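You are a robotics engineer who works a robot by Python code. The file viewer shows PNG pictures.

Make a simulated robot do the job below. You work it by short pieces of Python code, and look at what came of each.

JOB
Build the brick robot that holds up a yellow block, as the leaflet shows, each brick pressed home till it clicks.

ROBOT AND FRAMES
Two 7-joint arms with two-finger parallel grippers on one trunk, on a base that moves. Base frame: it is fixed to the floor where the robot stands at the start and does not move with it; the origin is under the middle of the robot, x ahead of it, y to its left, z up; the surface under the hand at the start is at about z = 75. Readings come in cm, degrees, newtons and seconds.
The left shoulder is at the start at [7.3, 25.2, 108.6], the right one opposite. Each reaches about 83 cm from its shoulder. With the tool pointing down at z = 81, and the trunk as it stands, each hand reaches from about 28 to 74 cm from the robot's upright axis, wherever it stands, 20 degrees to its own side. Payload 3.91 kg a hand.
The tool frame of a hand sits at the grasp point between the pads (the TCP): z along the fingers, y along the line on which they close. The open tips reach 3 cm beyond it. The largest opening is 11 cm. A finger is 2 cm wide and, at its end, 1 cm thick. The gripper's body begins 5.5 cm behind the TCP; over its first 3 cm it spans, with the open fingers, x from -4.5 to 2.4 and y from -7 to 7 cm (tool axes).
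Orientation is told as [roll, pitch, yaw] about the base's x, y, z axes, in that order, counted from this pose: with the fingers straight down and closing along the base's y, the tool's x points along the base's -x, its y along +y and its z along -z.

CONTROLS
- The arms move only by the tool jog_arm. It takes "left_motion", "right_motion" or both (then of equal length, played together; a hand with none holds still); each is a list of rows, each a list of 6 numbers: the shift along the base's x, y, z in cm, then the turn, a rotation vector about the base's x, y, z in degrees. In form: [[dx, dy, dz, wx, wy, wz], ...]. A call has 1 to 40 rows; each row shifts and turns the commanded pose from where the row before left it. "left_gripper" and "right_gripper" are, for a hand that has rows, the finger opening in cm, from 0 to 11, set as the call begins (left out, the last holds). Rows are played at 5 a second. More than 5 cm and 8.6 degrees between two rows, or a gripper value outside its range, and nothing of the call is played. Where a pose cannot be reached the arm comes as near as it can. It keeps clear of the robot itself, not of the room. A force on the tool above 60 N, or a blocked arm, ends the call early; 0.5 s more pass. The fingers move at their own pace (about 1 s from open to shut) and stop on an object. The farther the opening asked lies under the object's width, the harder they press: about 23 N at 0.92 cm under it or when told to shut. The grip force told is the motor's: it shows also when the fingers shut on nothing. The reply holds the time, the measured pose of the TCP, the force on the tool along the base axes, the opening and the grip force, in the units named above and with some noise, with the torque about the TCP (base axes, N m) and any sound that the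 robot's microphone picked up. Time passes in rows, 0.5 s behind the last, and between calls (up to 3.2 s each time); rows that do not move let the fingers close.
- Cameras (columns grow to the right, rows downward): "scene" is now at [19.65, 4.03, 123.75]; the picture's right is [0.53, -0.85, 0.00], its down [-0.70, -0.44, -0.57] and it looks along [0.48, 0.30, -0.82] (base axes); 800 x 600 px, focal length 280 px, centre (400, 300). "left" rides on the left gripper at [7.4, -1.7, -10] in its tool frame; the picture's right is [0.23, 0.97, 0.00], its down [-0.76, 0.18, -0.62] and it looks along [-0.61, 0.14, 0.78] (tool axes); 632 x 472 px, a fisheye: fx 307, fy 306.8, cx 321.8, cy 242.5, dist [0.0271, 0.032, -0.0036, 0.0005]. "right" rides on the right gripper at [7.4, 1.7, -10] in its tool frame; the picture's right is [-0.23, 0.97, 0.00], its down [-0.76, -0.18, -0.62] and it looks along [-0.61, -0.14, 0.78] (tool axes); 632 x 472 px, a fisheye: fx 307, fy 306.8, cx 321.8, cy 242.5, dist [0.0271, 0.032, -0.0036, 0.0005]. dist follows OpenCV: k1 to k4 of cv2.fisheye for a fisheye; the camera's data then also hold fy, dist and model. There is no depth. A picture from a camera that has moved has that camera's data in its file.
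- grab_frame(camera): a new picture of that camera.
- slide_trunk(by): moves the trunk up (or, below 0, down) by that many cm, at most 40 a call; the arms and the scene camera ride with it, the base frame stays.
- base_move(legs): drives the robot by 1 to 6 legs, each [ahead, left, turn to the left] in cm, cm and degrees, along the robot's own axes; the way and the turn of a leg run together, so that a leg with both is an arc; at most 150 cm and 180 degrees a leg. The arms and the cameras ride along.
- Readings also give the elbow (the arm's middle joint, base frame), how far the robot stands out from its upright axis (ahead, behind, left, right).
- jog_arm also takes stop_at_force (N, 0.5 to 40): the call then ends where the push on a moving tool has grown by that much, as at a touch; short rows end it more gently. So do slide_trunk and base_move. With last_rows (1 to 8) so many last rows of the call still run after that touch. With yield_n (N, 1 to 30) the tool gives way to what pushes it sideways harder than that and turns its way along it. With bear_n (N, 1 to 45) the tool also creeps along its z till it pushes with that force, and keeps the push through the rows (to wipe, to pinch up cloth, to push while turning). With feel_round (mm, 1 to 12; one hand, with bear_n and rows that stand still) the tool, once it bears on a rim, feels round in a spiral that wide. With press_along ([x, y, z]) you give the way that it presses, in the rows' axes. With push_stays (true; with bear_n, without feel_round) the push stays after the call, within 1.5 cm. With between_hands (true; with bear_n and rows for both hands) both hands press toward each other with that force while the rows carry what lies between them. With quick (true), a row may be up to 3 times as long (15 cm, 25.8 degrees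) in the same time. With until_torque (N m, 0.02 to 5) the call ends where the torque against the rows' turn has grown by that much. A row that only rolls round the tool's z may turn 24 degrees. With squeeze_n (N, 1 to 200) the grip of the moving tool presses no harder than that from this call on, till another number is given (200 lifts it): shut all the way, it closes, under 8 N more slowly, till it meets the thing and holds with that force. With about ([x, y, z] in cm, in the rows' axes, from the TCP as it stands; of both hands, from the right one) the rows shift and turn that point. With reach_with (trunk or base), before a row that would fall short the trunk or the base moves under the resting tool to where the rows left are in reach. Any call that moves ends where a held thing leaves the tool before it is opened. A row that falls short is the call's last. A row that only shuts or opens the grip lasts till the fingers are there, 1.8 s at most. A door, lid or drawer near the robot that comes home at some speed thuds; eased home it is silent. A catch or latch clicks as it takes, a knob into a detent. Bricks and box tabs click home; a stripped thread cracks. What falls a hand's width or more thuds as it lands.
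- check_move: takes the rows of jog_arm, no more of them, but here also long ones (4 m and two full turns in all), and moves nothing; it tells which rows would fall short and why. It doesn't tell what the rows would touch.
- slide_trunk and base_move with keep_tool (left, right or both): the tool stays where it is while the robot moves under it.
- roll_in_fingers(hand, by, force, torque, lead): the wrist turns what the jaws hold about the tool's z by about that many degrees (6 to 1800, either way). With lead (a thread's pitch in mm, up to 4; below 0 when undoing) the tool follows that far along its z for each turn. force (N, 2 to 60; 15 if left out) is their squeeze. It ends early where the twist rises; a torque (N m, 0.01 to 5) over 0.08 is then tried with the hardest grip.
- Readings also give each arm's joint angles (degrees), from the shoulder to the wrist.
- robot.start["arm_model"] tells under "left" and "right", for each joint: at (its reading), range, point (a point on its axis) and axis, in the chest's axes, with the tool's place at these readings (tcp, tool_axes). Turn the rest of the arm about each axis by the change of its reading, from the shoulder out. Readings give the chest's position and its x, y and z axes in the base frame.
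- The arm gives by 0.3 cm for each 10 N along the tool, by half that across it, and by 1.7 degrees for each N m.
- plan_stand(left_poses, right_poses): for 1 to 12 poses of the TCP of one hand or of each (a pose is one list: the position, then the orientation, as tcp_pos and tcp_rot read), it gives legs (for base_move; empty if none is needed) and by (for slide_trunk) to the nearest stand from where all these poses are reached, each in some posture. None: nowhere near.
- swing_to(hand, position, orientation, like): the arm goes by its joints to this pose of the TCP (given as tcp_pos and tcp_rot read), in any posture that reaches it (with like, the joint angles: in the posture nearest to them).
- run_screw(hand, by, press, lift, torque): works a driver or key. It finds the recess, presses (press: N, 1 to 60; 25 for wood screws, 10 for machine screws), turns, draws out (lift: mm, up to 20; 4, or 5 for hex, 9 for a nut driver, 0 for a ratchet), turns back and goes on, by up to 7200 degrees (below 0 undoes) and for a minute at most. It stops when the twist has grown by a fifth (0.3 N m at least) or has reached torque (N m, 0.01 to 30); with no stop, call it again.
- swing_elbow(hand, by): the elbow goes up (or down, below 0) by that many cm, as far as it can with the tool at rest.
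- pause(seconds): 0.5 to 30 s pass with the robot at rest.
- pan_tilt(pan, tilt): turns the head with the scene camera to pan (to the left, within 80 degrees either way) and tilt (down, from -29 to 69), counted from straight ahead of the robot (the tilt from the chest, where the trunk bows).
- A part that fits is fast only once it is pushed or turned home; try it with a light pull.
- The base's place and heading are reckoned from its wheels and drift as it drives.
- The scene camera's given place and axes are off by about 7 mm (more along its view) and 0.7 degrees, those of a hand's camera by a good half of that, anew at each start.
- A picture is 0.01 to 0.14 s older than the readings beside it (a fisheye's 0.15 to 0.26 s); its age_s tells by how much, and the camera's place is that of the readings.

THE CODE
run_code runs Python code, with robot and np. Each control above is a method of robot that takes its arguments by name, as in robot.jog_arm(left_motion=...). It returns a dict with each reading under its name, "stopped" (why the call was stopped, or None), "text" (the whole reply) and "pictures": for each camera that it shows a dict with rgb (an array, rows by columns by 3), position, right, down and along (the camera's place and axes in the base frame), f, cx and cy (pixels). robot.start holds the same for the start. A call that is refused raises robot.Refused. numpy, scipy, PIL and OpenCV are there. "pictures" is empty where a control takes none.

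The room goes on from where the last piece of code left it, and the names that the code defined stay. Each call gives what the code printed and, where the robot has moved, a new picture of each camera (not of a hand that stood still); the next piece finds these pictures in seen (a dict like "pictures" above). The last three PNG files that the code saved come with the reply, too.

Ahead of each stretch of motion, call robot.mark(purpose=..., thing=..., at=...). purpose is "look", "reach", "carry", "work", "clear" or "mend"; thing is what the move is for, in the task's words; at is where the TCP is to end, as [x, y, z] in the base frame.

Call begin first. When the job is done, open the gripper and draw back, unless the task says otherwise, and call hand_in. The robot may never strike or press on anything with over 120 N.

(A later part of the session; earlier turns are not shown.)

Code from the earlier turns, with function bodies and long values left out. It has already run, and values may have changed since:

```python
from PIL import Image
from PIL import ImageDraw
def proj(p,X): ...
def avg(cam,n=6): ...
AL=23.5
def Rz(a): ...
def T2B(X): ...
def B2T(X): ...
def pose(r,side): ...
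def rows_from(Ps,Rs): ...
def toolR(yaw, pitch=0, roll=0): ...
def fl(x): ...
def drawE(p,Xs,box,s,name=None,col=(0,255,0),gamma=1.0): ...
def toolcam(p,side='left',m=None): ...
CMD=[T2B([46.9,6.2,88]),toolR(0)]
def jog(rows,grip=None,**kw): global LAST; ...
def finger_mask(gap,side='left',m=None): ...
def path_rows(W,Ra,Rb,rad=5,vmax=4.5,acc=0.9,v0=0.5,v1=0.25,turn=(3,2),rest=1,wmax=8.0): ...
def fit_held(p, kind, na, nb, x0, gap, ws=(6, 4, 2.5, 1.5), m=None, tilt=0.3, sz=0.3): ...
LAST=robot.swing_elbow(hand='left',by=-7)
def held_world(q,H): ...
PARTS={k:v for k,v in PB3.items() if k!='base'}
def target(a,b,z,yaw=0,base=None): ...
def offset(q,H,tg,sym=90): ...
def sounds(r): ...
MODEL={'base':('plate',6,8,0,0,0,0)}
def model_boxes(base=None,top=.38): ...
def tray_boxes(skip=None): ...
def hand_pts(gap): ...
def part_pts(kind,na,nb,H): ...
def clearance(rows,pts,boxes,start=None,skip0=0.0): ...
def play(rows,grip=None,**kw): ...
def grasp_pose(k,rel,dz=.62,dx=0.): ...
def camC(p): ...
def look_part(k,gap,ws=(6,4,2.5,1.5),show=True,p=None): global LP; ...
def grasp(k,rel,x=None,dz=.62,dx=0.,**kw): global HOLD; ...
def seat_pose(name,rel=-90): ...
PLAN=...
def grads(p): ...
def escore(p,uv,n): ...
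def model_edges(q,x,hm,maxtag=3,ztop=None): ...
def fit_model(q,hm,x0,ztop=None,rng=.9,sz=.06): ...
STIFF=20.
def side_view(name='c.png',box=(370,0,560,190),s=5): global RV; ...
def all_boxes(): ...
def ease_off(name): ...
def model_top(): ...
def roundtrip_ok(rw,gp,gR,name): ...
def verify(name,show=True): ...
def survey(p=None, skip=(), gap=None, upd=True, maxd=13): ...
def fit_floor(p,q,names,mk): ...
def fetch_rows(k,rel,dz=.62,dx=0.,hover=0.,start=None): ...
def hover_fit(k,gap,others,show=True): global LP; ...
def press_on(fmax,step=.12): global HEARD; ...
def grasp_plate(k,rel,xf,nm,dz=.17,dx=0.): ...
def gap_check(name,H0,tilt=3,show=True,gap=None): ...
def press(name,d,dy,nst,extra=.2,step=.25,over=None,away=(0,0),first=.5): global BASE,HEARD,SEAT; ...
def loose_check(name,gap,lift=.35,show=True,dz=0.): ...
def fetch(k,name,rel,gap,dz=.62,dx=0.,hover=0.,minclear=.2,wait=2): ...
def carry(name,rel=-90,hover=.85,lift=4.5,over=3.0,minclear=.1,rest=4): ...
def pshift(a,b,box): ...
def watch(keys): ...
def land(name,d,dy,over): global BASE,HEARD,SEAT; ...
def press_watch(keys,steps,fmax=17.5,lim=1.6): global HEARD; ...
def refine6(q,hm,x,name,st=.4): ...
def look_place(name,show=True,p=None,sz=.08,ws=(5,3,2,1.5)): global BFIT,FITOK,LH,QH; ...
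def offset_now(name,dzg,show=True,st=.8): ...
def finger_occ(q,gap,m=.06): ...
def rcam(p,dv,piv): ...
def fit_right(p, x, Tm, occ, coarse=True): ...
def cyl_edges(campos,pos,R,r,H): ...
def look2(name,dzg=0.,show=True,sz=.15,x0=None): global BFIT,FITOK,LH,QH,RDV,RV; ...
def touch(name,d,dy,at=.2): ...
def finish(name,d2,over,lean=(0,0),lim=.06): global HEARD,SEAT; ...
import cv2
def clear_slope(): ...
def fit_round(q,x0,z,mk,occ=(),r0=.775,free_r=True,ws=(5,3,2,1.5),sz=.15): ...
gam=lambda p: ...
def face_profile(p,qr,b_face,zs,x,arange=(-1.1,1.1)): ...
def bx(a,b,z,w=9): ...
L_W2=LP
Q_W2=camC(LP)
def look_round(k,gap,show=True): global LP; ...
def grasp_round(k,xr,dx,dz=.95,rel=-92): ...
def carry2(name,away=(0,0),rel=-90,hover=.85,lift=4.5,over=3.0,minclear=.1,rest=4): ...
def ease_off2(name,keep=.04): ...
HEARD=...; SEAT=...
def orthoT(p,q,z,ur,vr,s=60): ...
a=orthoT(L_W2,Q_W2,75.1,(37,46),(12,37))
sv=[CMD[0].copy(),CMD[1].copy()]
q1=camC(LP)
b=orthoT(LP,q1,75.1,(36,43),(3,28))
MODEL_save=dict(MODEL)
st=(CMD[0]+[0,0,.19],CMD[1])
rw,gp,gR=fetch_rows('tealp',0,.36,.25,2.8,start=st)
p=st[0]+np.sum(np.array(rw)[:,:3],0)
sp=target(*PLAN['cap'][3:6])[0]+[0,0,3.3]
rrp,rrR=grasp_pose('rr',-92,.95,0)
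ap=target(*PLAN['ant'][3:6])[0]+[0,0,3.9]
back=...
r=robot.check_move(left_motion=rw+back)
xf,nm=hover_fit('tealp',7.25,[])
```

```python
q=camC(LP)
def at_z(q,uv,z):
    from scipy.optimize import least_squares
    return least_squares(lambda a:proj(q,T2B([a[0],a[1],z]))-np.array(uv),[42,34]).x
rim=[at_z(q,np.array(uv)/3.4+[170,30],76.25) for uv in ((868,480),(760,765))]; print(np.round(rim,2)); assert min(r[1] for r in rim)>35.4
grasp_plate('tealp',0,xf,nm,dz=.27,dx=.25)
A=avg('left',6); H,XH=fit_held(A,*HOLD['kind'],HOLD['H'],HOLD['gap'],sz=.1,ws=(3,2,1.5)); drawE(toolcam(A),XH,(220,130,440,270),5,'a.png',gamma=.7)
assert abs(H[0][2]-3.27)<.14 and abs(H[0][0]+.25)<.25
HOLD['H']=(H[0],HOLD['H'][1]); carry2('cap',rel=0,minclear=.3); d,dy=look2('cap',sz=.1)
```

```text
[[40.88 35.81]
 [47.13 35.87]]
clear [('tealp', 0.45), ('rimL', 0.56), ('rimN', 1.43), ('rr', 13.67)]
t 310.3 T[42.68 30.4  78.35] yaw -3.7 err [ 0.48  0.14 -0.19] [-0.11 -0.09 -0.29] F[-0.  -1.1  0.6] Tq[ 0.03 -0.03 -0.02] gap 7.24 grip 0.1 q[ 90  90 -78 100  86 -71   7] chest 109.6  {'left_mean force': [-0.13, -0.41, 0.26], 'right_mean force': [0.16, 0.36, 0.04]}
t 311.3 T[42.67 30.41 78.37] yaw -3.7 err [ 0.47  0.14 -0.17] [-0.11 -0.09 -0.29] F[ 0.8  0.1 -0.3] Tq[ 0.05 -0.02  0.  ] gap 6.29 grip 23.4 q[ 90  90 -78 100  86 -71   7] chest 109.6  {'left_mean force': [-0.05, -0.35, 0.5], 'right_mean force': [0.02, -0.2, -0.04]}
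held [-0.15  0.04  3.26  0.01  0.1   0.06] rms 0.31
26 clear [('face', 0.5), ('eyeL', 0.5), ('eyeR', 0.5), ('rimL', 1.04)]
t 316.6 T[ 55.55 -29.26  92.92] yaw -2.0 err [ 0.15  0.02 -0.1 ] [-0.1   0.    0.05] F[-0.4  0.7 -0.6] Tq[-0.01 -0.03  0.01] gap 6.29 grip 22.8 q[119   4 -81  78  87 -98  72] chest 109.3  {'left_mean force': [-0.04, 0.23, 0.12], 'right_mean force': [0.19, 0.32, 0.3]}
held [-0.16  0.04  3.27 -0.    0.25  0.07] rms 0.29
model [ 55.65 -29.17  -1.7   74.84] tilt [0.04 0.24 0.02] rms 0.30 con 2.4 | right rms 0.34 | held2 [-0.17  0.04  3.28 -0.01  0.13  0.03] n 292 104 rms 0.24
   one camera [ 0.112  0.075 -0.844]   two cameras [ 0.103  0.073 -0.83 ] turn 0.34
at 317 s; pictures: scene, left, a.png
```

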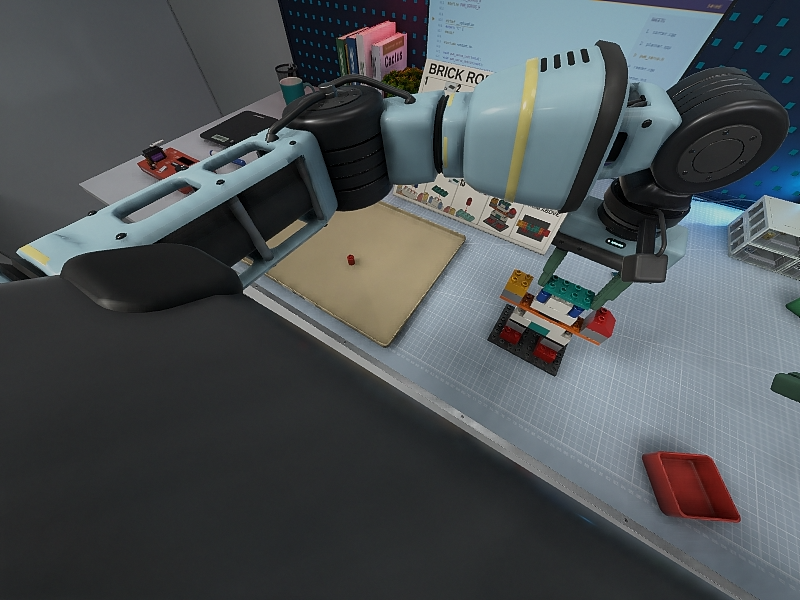

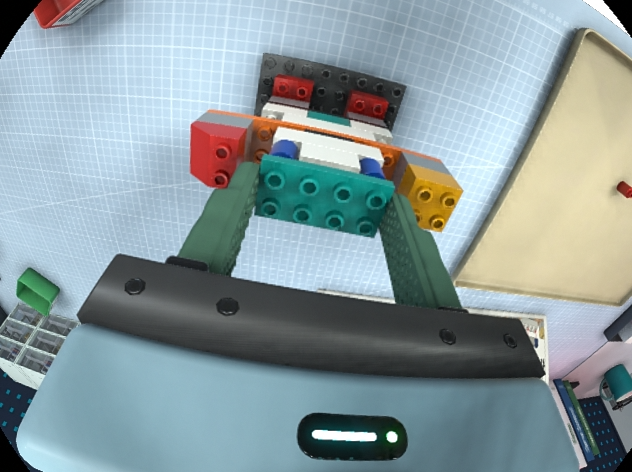

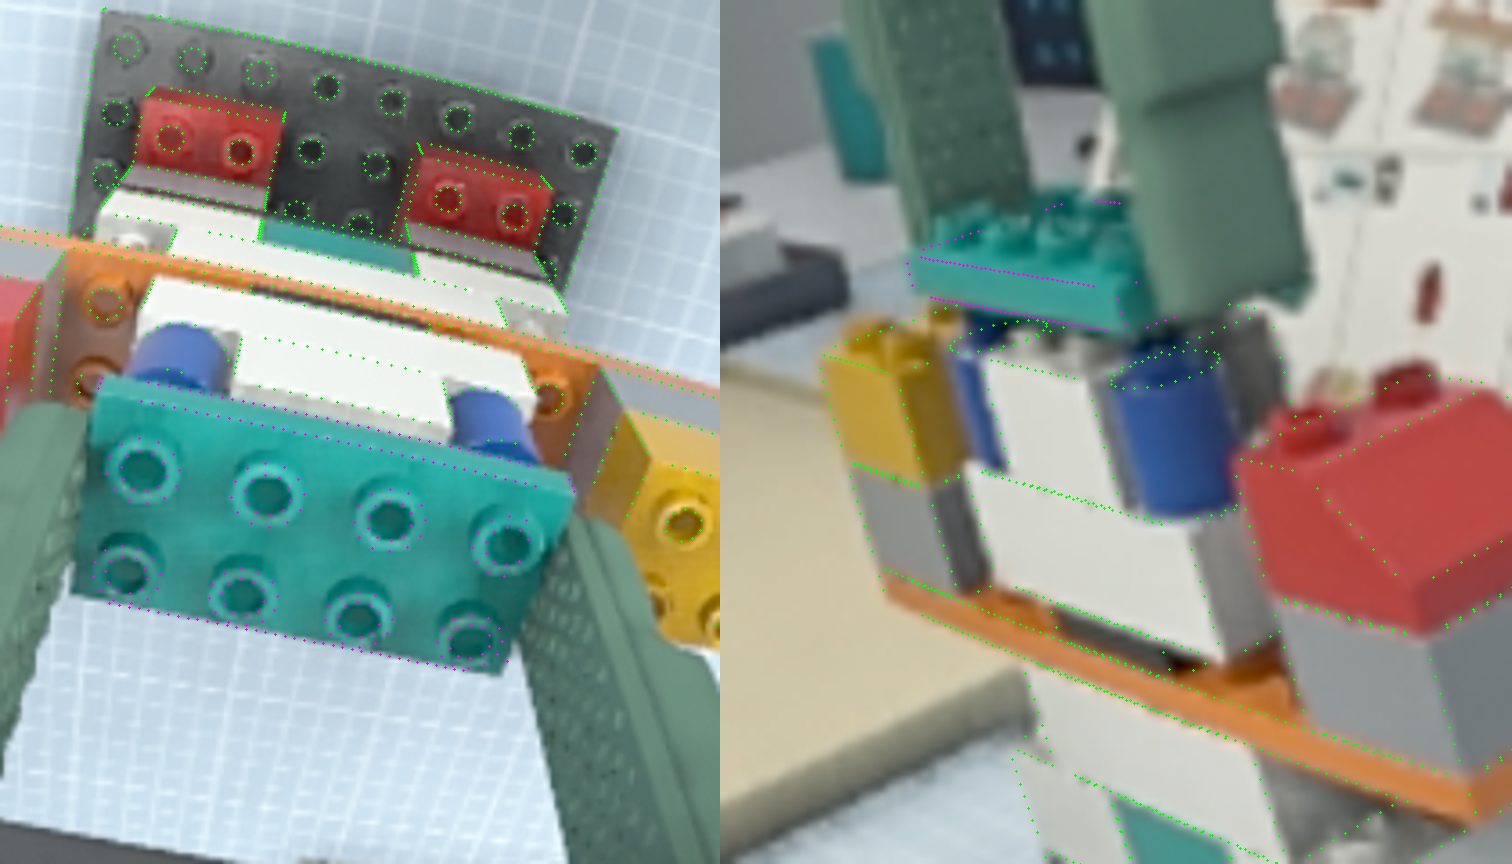

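```python
d=d+T2B([-.02,-.015,0]); land('cap',d,dy,-.22); fz=LAST['left_mean force'][2]; d2,dy2=look2('cap',max(fz,0)/STIFF,sz=.1)
if np.hypot(*d2[:2])<.045 and d2[2]>-.39:
    finish('cap',d2,.8); print(HEARD); look2('cap',SEAT[2]-CMD[0][2],sz=.2)
```

```text
t 317.7 T[ 55.52 -29.25  92.44] yaw -1.5 err [ 0.04 -0.04  0.03] [-0.11 -0.2   0.21] F[0.8 0.1 3.4] Tq[ 0.01 -0.01  0.01] gap 6.29 grip 22.8 q[119   4 -81  78  86 -98  72] chest 109.3  {'left_mean force': [0.08, 0.2, 3.05], 'right_mean force': [-0.22, 0.52, -0.16]}
held [-0.16  0.04  3.27 -0.01  0.27  0.11] rms 0.29
model [ 55.63 -29.2   -1.69  74.9 ] tilt [-0.1   0.15 -0.04] rms 0.31 con 2.4 | right rms 0.32 | held2 [-0.15  0.04  3.24 -0.14  0.22  0.07] n 292 113 rms 0.46
   one camera [-0.005  0.002 -0.313]   two cameras [ 0.012  0.004 -0.348] turn -0.14
t 319.2 T[ 55.59 -29.25  92.08] yaw -1.5 err [ 0.1  -0.03  0.69] [-0.11 -0.2   0.21] F[-0.9  2.4 16.6] Tq[ 0.11  0.04 -0.03] gap 6.29 grip 22.8 q[118   4 -82  78  86 -98  72] chest 109.2  {'left_mean force': [-1.35, 2.33, 16.55], 'right_mean force': [-0.21, 0.15, 0.31], 'heard': 'click'}
click
held [-0.17  0.04  3.28  0.01  0.25  0.08] rms 0.30
model [ 55.62 -29.19  -1.67  74.88] tilt [-0.09  0.24 -0.03] rms 0.31 con 2.5 | right rms 0.32 | held2 [-0.16  0.04  3.26 -0.03  0.19  0.09] n 292 97 rms 0.43
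   one camera [-0.012  0.004  0.031]   two cameras [-0.001  0.006  0.009] turn -0.12
at 319 s; pictures: scene, left, a.png
```

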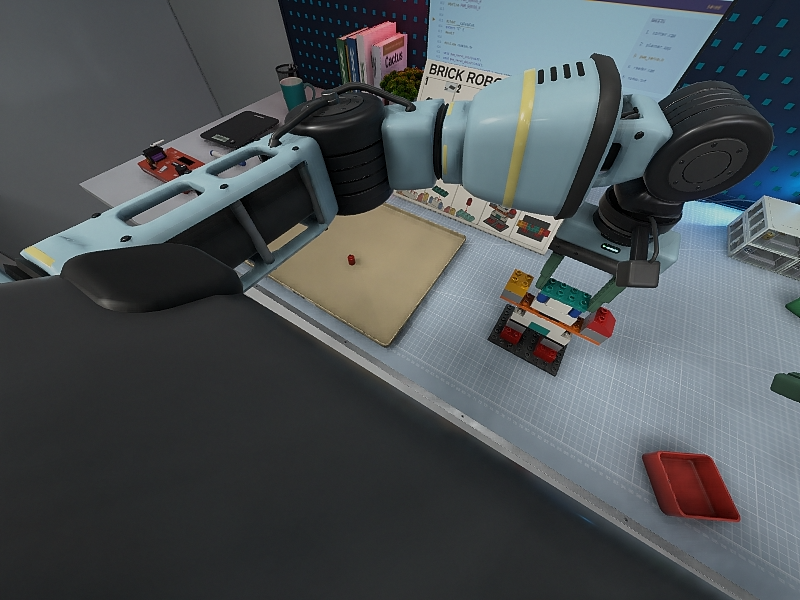

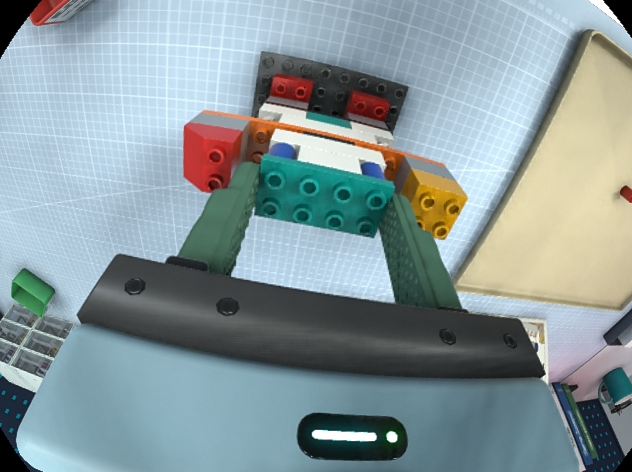

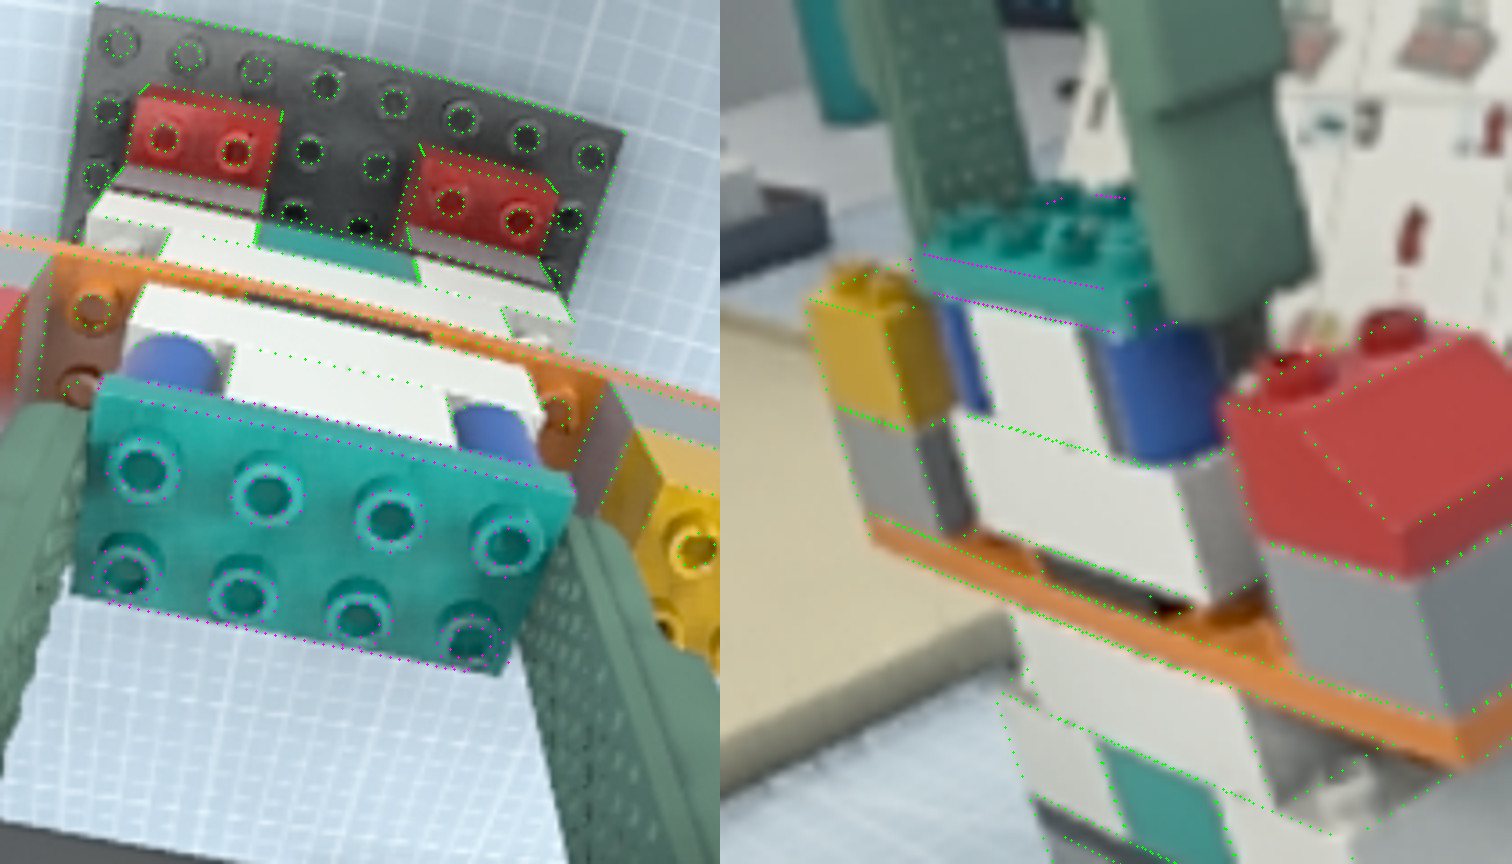

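```python
r=play([[*map(float,T2B([-.005,.02,-.13])),0,0,0]]+[[0.]*6]*2); print(r.get('heard')); look2('cap',SEAT[2]-CMD[0][2],sz=.2)
```

```text
t 319.9 T[ 55.59 -29.23  92.08] yaw -1.5 err [ 0.12 -0.04  0.82] [-0.11 -0.2   0.21] F[-1.2  0.5 18.6] Tq[ 0.13  0.07 -0.02] gap 6.29 grip 22.4 q[118   4 -82  78  86 -98  72] chest 109.2  {'left_mean force': [-1.12, 0.17, 18.66], 'right_mean force': [-0.24, -0.23, -0.19]}
None
held [-0.17  0.04  3.28  0.    0.25  0.08] rms 0.30
model [ 55.61 -29.19  -1.64  74.88] tilt [-0.15  0.25 -0.05] rms 0.31 con 2.4 | right rms 0.32 | held2 [-0.16  0.04  3.26  0.01  0.19  0.09] n 292 102 rms 0.45
   one camera [-0.014 -0.     0.036]   two cameras [-0.006  0.001  0.019] turn -0.10
at 320 s; pictures: scene, a.png
```

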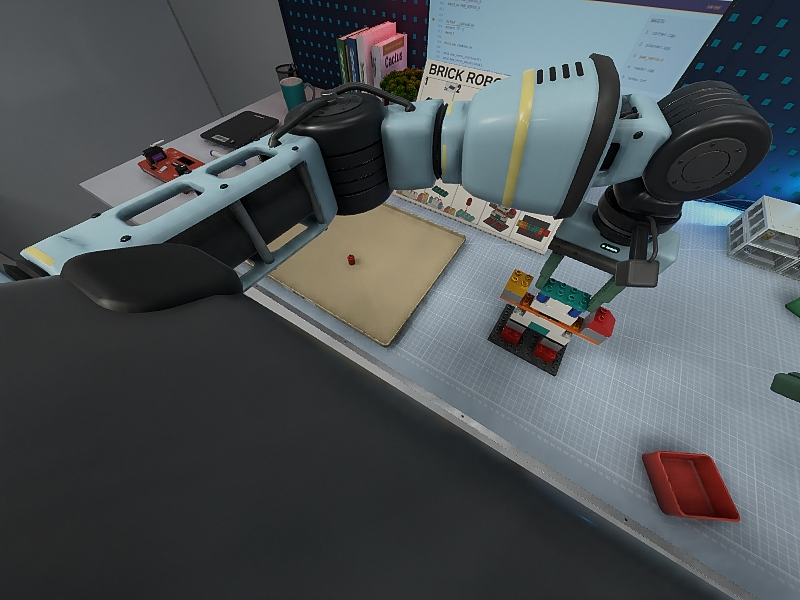

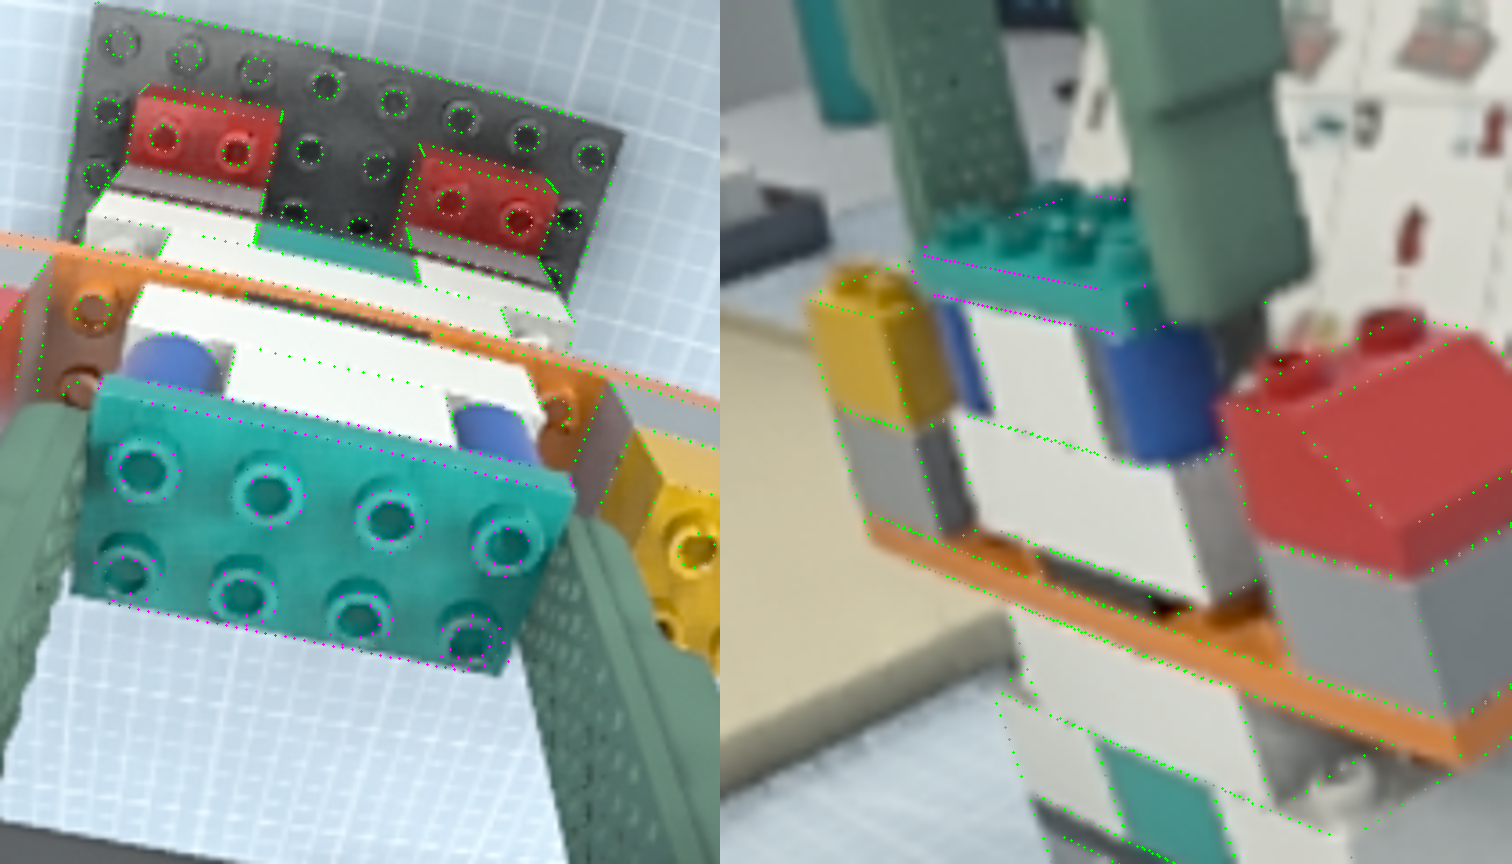

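```python
def roundtrip_ok(rw,gp,gR,name):
    a,b,z=PLAN[name][3:6]; sp=target(a,b,z)[0]+[0,0,6]; p=CMD[0]+np.sum(np.array(rw)[:,:3],0)
    back=rows_from([p,gp,gp+[0,0,5],sp,sp-[0,0,3.]],[gR,gR,gR,toolR(-2),toolR(-2)])
    return robot.check_move(left_motion=rw+back)['text']
ease_off2('cap',keep=.02); fetch('rr','ant',-2,7.1,dz=.95,dx=0.); xr,loc=look_round('rr',7.1); side_view(box=(380,0,560,200))
```

```text
t 320.5 T[ 55.61 -29.23  92.09] yaw -1.5 err [ 0.13 -0.03 -0.08] [-0.1  -0.1   0.21] F[-0.2 -0.8  2.3] Tq[0.01 0.01 0.01] gap 6.29 grip 23.0 q[118   4 -81  78  86 -98  72] chest 109.2  
19 clear [('cap', 0.34), ('eyeL', 0.69), ('eyeR', 0.72), ('slope', 1.26)] every row is in reach
t 325.1 T[52.49 10.59 79.11] yaw -2.0 err [0.18 0.07 0.  ] [-0.1  0.   0. ] F[ 0.3 -1.2  0.1] Tq[-0.02  0.02  0.  ] gap 7.09 grip 0.1 q[100  62 -81 103  78 -83  38] chest 109.5  
rr seen [52.29 10.53 75.12  0.76] map [52.32 10.52] rms 0.42 in tool [0.03 0.02 3.99]
at 325 s; pictures: scene, left, a.png, c.png
```

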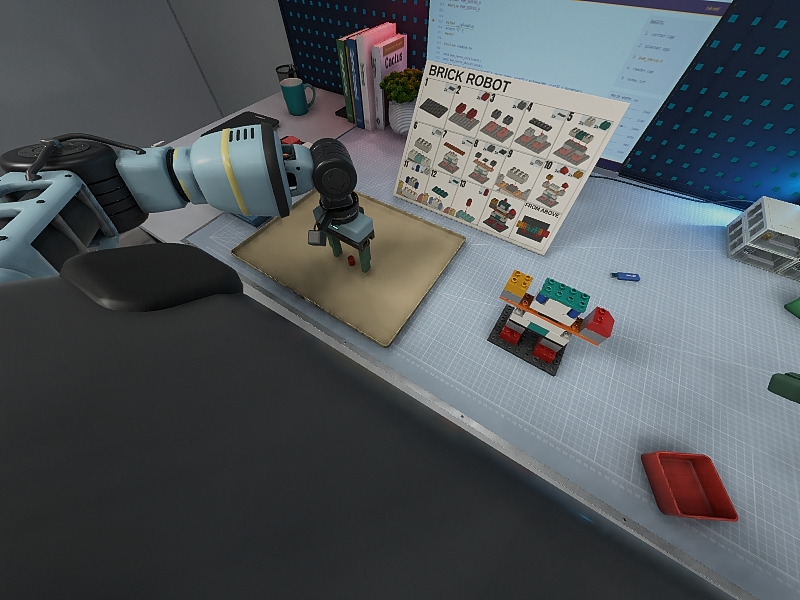

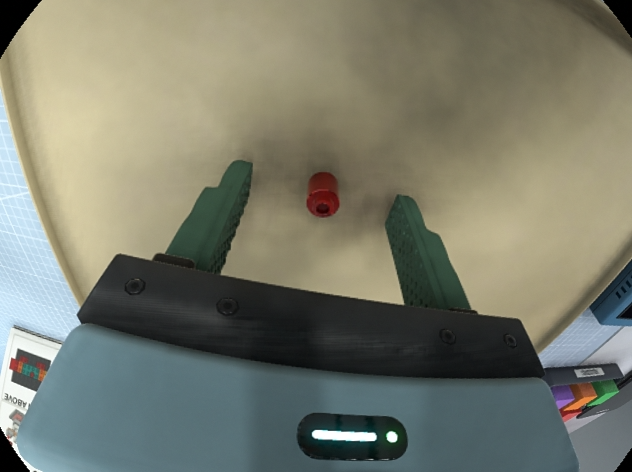

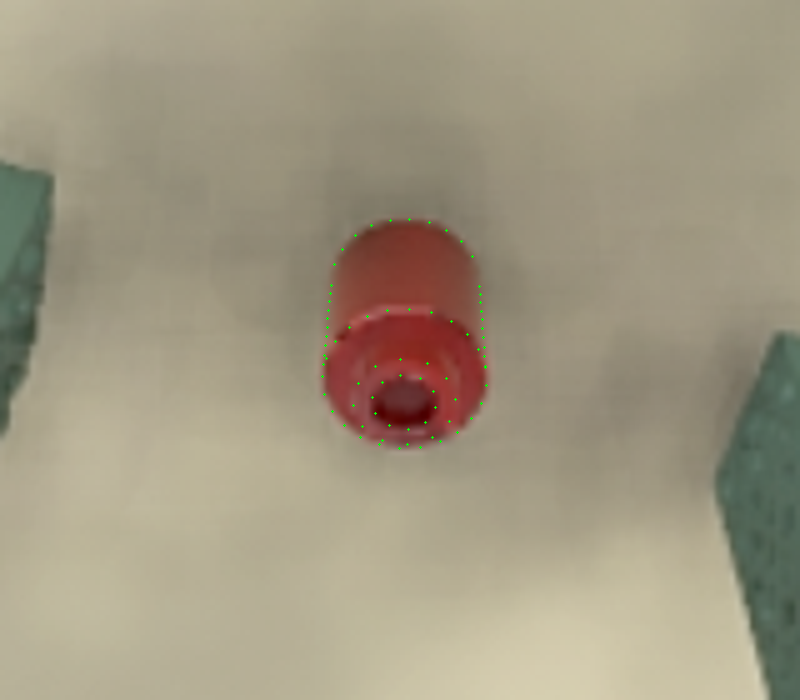

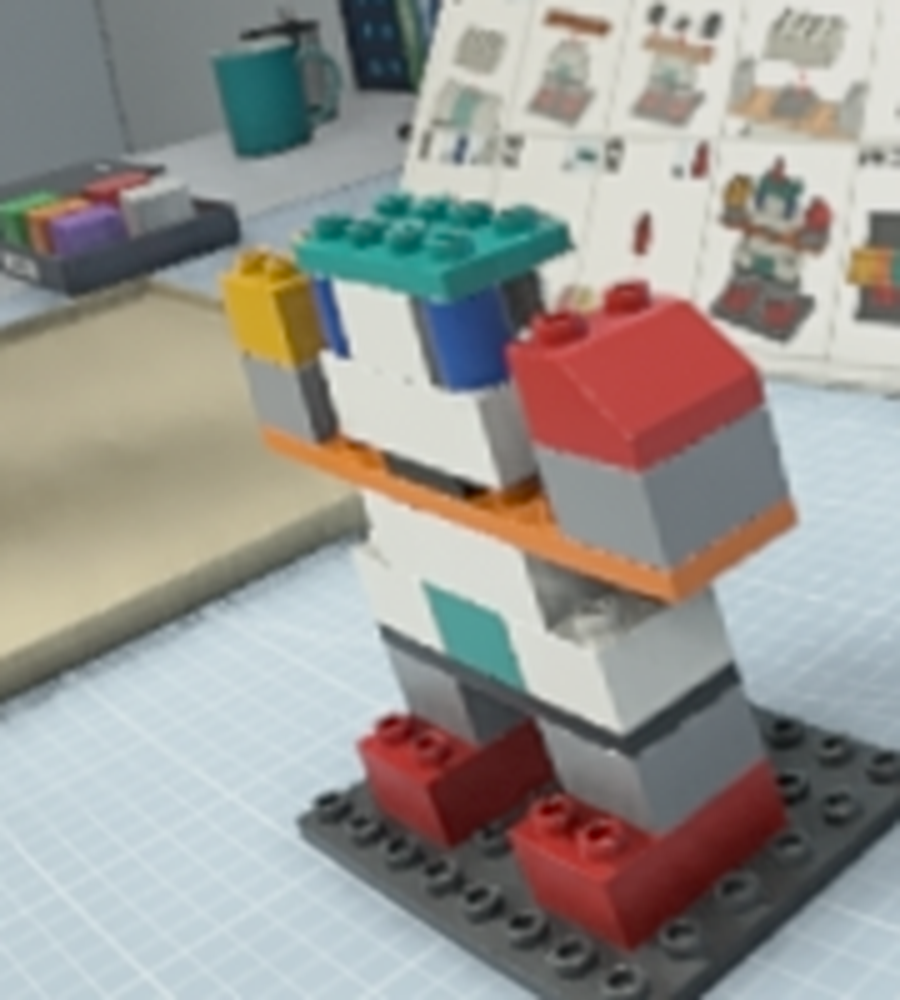

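```python
grasp('rr',-2,dz=.95,dx=0.)
A=avg('left',6); H,XH=fit_held(A,*HOLD['kind'],(np.array([.04,0,3.93]),HOLD['H'][1]),HOLD['gap'],sz=.04,ws=(3,2,1.5)); assert abs(H[0][0])<.2
HOLD['H']=(H[0],HOLD['H'][1])
carry2('ant',rel=0,minclear=.3); d,dy=look2('ant',sz=.07)
```

```text
t 326.1 T[52.49 10.62 79.13] yaw -2.0 err [0.17 0.1  0.02] [-0.1  0.   0. ] F[0.1 0.2 0.3] Tq[0.02 0.   0.  ] gap 1.50 grip 22.4 q[100  62 -81 103  78 -83  38] chest 109.5  {'left_mean force': [-0.04, -0.04, -0.3], 'right_mean force': [0.02, -0.13, 0.12]}
held [-0.07  0.03  3.93 -0.    0.07 -0.  ] rms 0.41
21 clear [('cap', 0.5), ('face', 1.14), ('eyeL', 1.14), ('eyeR', 2.01)]
t 330.4 T[ 56.51 -28.34  94.27] yaw -1.5 err [ 0.11  0.08 -0.06] [-0.1  0.1  0.2] F[-0.7  0.4 -0.1] Tq[0. 0. 0.] gap 1.50 grip 23.3 q[120   4 -80  76  87 -99  70] chest 109.7  {'left_mean force': [0.3, 0.3, -0.15], 'right_mean force': [0.0, 0.05, -0.12]}
held [-0.05  0.03  3.91 -0.02  0.08 -0.  ] rms 0.55
model [ 55.58 -29.2   -1.71  74.84] tilt [0.03 0.18 0.01] rms 0.31 con 2.3 | right rms 0.34 | held2 [-0.01  0.03  3.85 -0.    0.03 -0.  ] n 38 31 rms 0.45
   one camera [-0.035 -0.027 -0.869]   two cameras [ 0.003 -0.026 -0.929] turn 0.00
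at 330 s; pictures: scene, left, a.png
```

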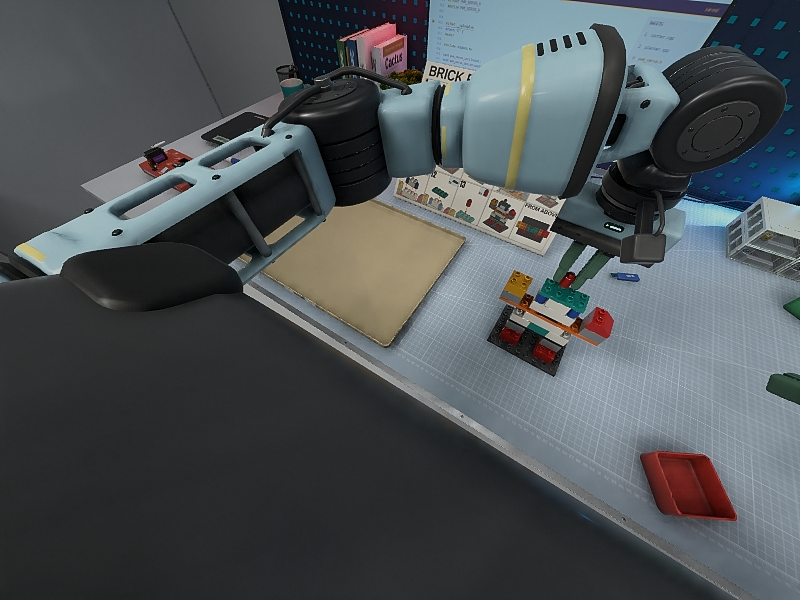

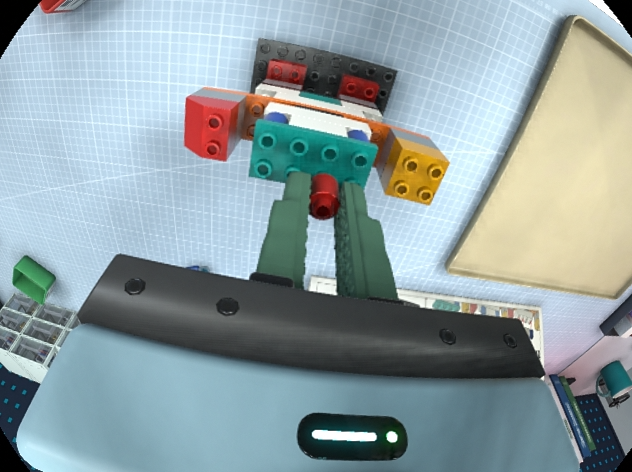

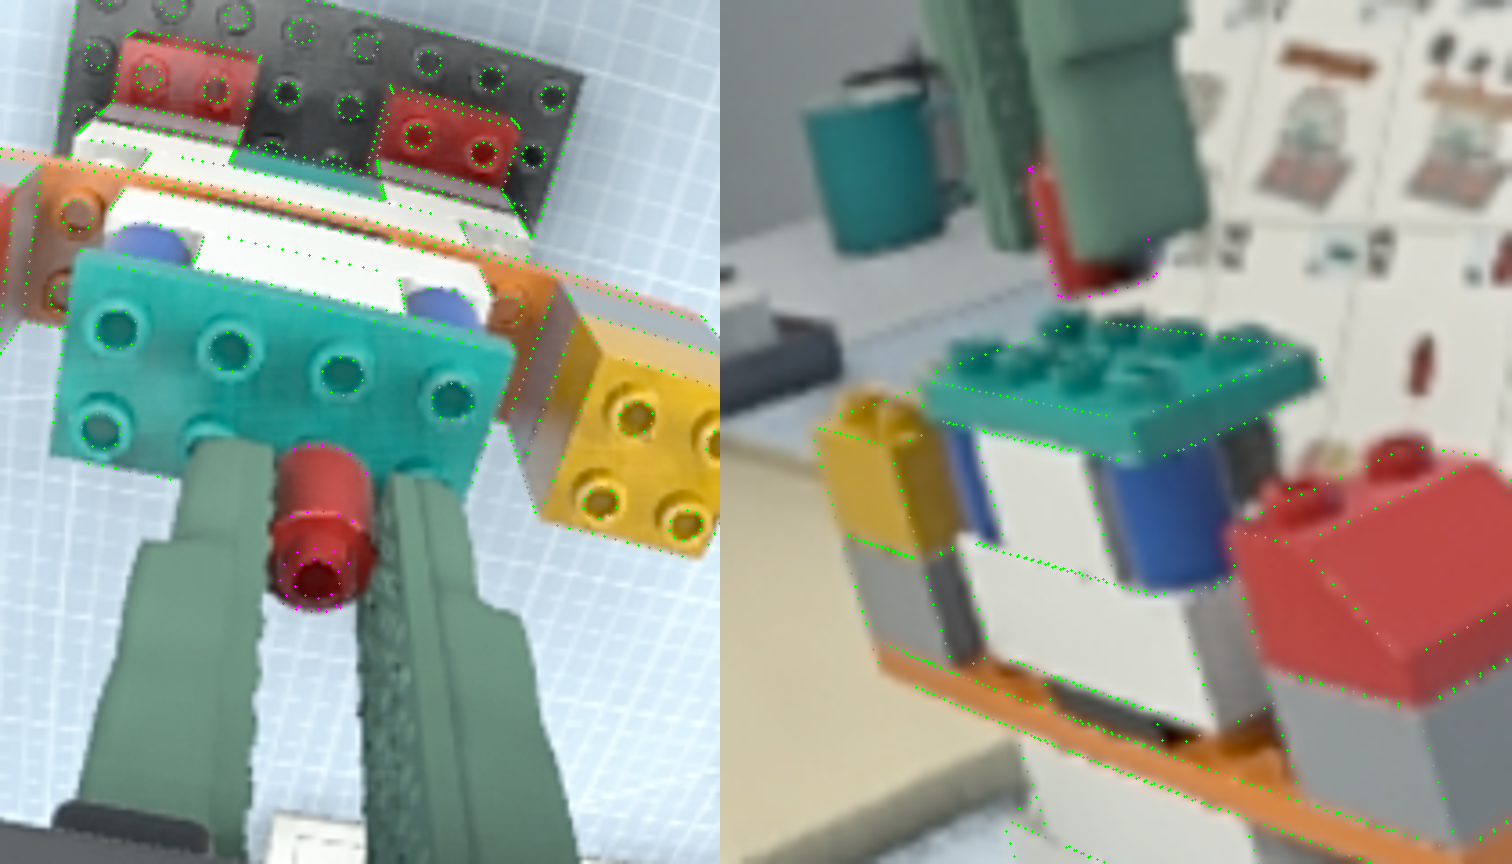

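```python
HOLD['H']=(np.array([-.02,.03,3.87]),HOLD['H'][1]); d=d+[0,0,.02]
land('ant',d,0.,-.2); fz=LAST['left_mean force'][2]; d2,dy2=look2('ant',max(fz,0)/STIFF,sz=.05); print(fz,HEARD)
if fz<4.5 and np.hypot(*d2[:2])<.055 and d2[2]>-.38 and not HEARD:
    finish('ant',d2,.28,lim=.06); print(HEARD)
    if not HEARD: press_on(9,step=.08)
    print(HEARD); look2('ant',SEAT[2]-CMD[0][2],sz=.04)
```

```text
t 331.7 T[ 56.61 -28.23  93.65] yaw -1.5 err [0.2  0.22 0.03] [-0.1  0.   0.2] F[-0.3  1.   2. ] Tq[-0.01  0.03  0.  ] gap 1.50 grip 22.6 q[119   4 -81  76  86 -98  70] chest 109.8  {'left_mean force': [-0.1, 0.06, 1.38], 'right_mean force': [-0.41, 0.11, 0.07]}
held [-0.02  0.03  3.86 -0.02  0.05 -0.  ] rms 0.51
model [ 55.61 -29.2   -1.74  74.8 ] tilt [-0.02  0.17 -0.  ] rms 0.31 con 2.3 | right rms 0.32 | held2 [-0.01  0.04  3.86 -0.01  0.01 -0.  ] n 38 30 rms 0.52
   one camera [ 0.019  0.011 -0.32 ]   two cameras [ 0.031 -0.005 -0.323] turn 0.00
1.38 None
t 332.8 T[ 56.55 -28.31  93.45] yaw -1.5 err [0.15 0.14 0.31] [-0.1  0.   0.2] F[0.7 0.6 6.9] Tq[ 0.02 -0.02 -0.02] gap 1.50 grip 22.8 q[119   4 -81  76  86 -98  70] chest 109.8  {'left_mean force': [0.84, 0.74, 6.9], 'right_mean force': [-0.26, -0.34, -0.14], 'heard': 'click'}
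click
click
held [-0.03  0.03  3.86 -0.02  0.06 -0.  ] rms 0.52
model [ 55.62 -29.19  -1.62  74.84] tilt [0.03 0.15 0.01] rms 0.30 con 2.3 | right rms 0.33 | held2 [-0.01  0.05  3.86 -0.    0.02 -0.  ] n 38 16 rms 0.62
   one camera [ 0.017  0.011 -0.001]   two cameras [ 0.033 -0.005 -0.004] turn 0.00
at 333 s; pictures: scene, left, a.png
```

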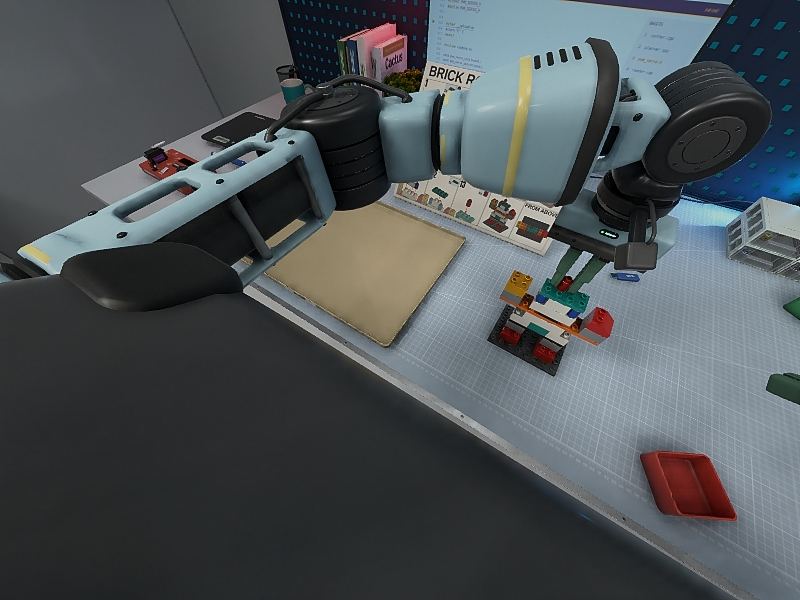

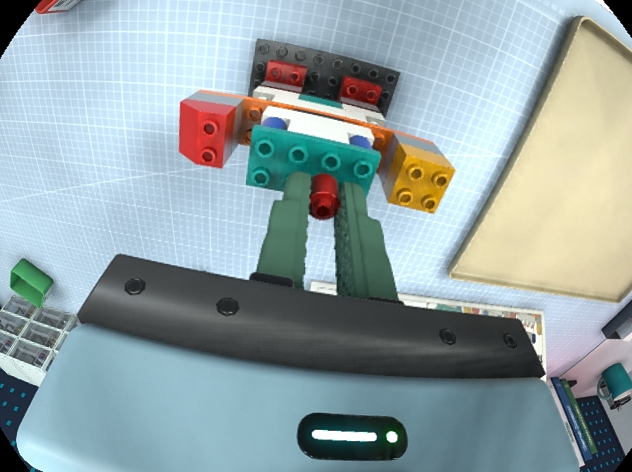

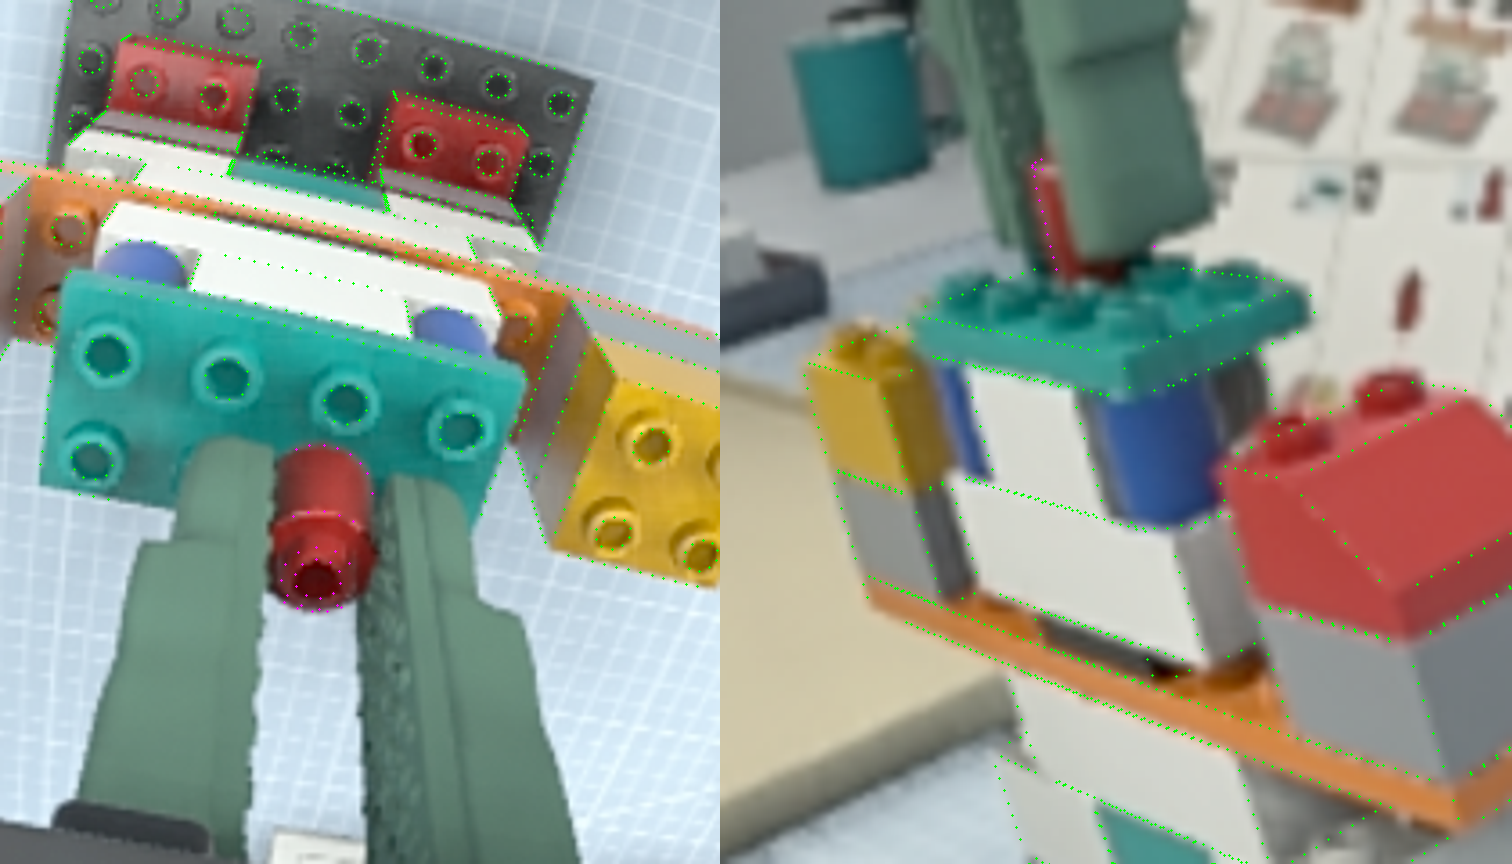

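```python
pr_,Rr_=pose(LAST,'right'); Pr=hand_pts(6.)@Rr_.T+pr_
MODEL_t=dict(MODEL); MODEL['ant']=PLAN['ant']
print('right hand',B2T(pr_).round(1),clearance([[0.]*6],hand_pts(6.),model_boxes(),start=(pr_,Rr_)))
MODEL.pop('ant'); ease_off2('ant')
end=T2B([48,-13,103]); W=[CMD[0],CMD[0]+[0,0,7],end]
rw=[[0.]*6]*2+path_rows(W,CMD[1],CMD[1],rad=[(3,5)],rest=3)
print(len(rw),clearance(rw,hand_pts(6.),model_boxes(),skip0=.5))
t=robot.check_move(left_motion=rw)['text']; assert t.startswith('every row is in reach'),t
robot.mark(purpose='clear',thing='finished brick robot',at=fl(end))
r=jog(rw,6.,right_motion=[[0.]*6]*len(rw),right_gripper=6.); print(r['stopped'],r.get('heard'),r['right_finger_gap'])
side_view(box=(380,0,560,200))
```

```text
right hand [ 50.4 -51.8  95.7] [('slope', 11.84), ('handR', 12.9), ('arms', 14.02), ('cap', 15.6)]
t 333.4 T[ 56.55 -28.31  93.45] yaw -1.5 err [0.15 0.14 0.01] [-0.1  0.   0.2] F[-0.6  0.1  0.4] Tq[-0.02 -0.05 -0.01] gap 1.50 grip 22.8 q[119   4 -81  76  86 -98  70] chest 109.7  
16 [('cap', 1.2), ('eyeR', 1.84), ('eyeL', 1.93), ('face', 1.95)]
t 337.2 T[ 48.19 -13.11 103.02] yaw -1.5 err [ 0.19 -0.11  0.02] [-0.1  0.   0.2] F[-0.2 -0.8 -0.7] Tq[-0.   -0.01  0.01] gap 5.94 grip 0.0 q[ 134   33  -82  110  106 -100   76] chest 109.6  {'left_mean force': [-0.03, -0.26, -0.29], 'right_mean force': [0.07, 0.1, -0.08]}
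None None 6.0
at 337 s; pictures: scene, right, left, c.png
```

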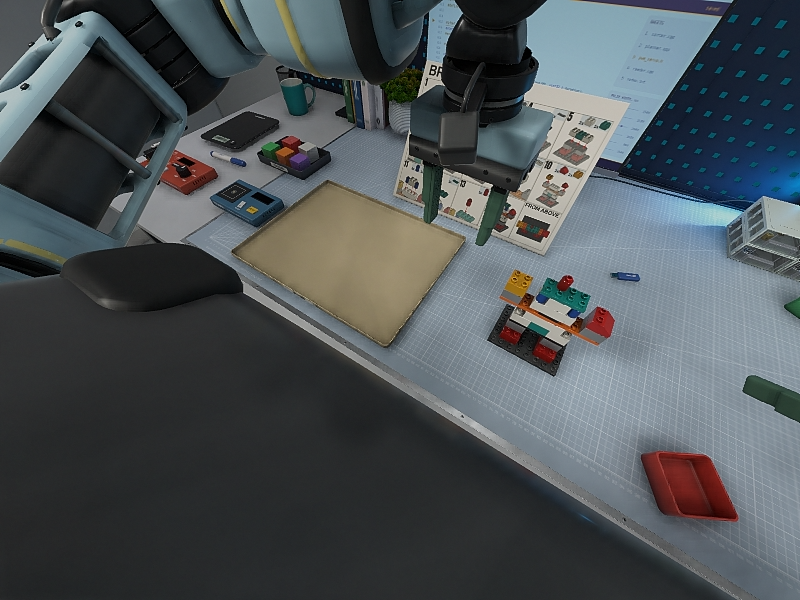

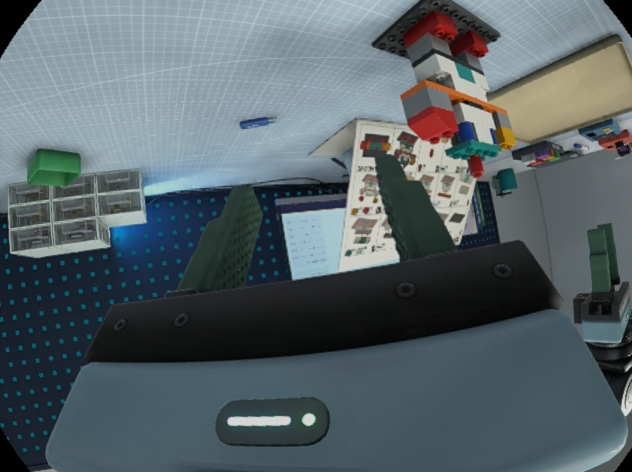

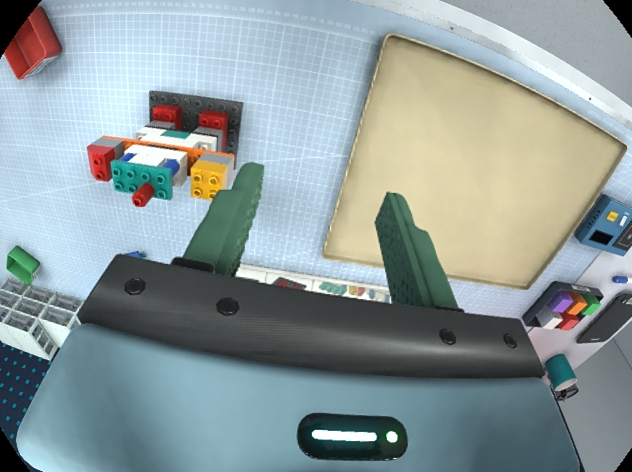

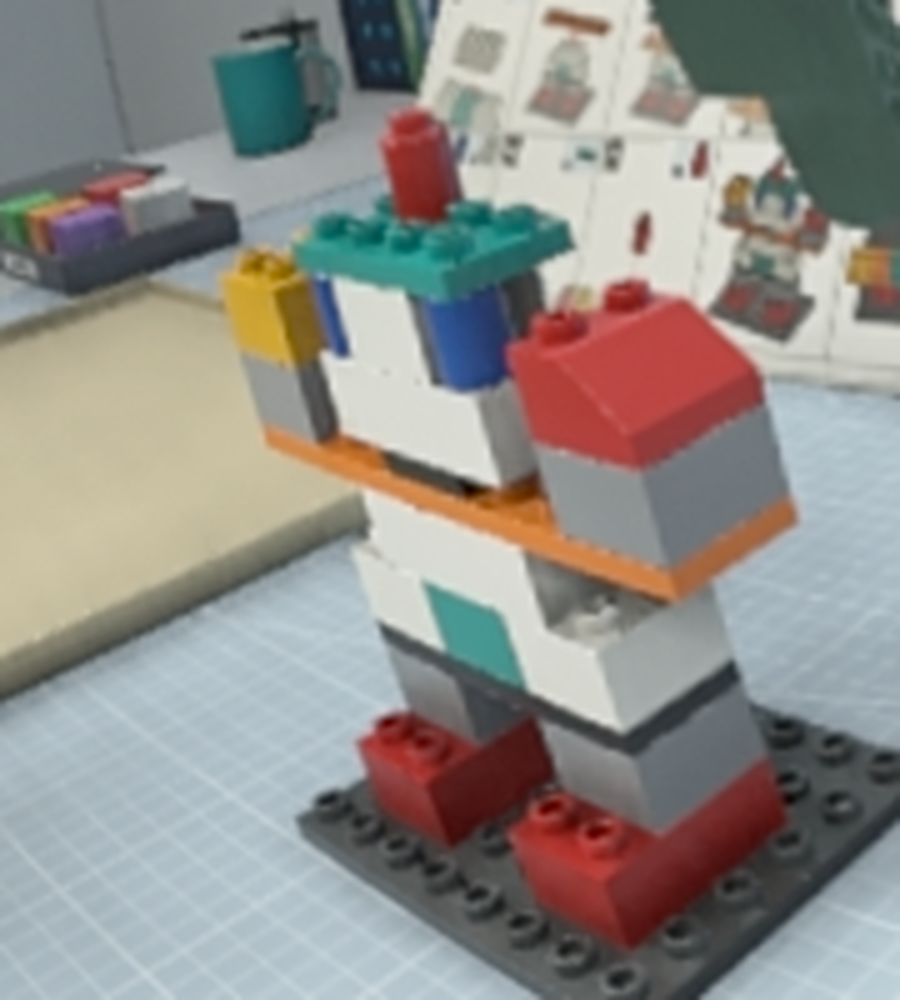

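```python
A=avg('left',8); B_=avg('right',8); q=camC(A)
x,rms,X,con=fit_model(q,finger_mask(6.),BFIT,None,sz=.3); print('left',x.round(2),'rms %.2f con %.1f'%(rms,con))
a=drawE(q,X,(75,75,255,225),5,gamma=.75).rotate(180)
qr,_,rmsr,Xr=fit_right(B_,x,lambda P:P,[]); print('right rms %.2f'%rmsr)
b=drawE(qr,Xr,(385,0,535,190),5,gamma=.75).rotate(180)
im=Image.new('RGB',(a.width+b.width,max(a.height,b.height))); im.paste(a,(0,0)); im.paste(b,(a.width,0)); im.save('a.png'); print(len(MODEL),list(MODEL),PARTS)
```

```text
left [ 55.47 -29.15  -1.64  74.92] rms 0.45 con 1.8
right rms 0.34
22 ['base', 'footL', 'footR', 'legL', 'legR', 'hips', 'torL', 'torM', 'torR', 'chest', 'arms', 'handL', 'handR', 'neck', 'head', 'yellow', 'slope', 'face', 'eyeL', 'eyeR', 'cap', 'ant'] {}
at 337 s; pictures: a.png
```

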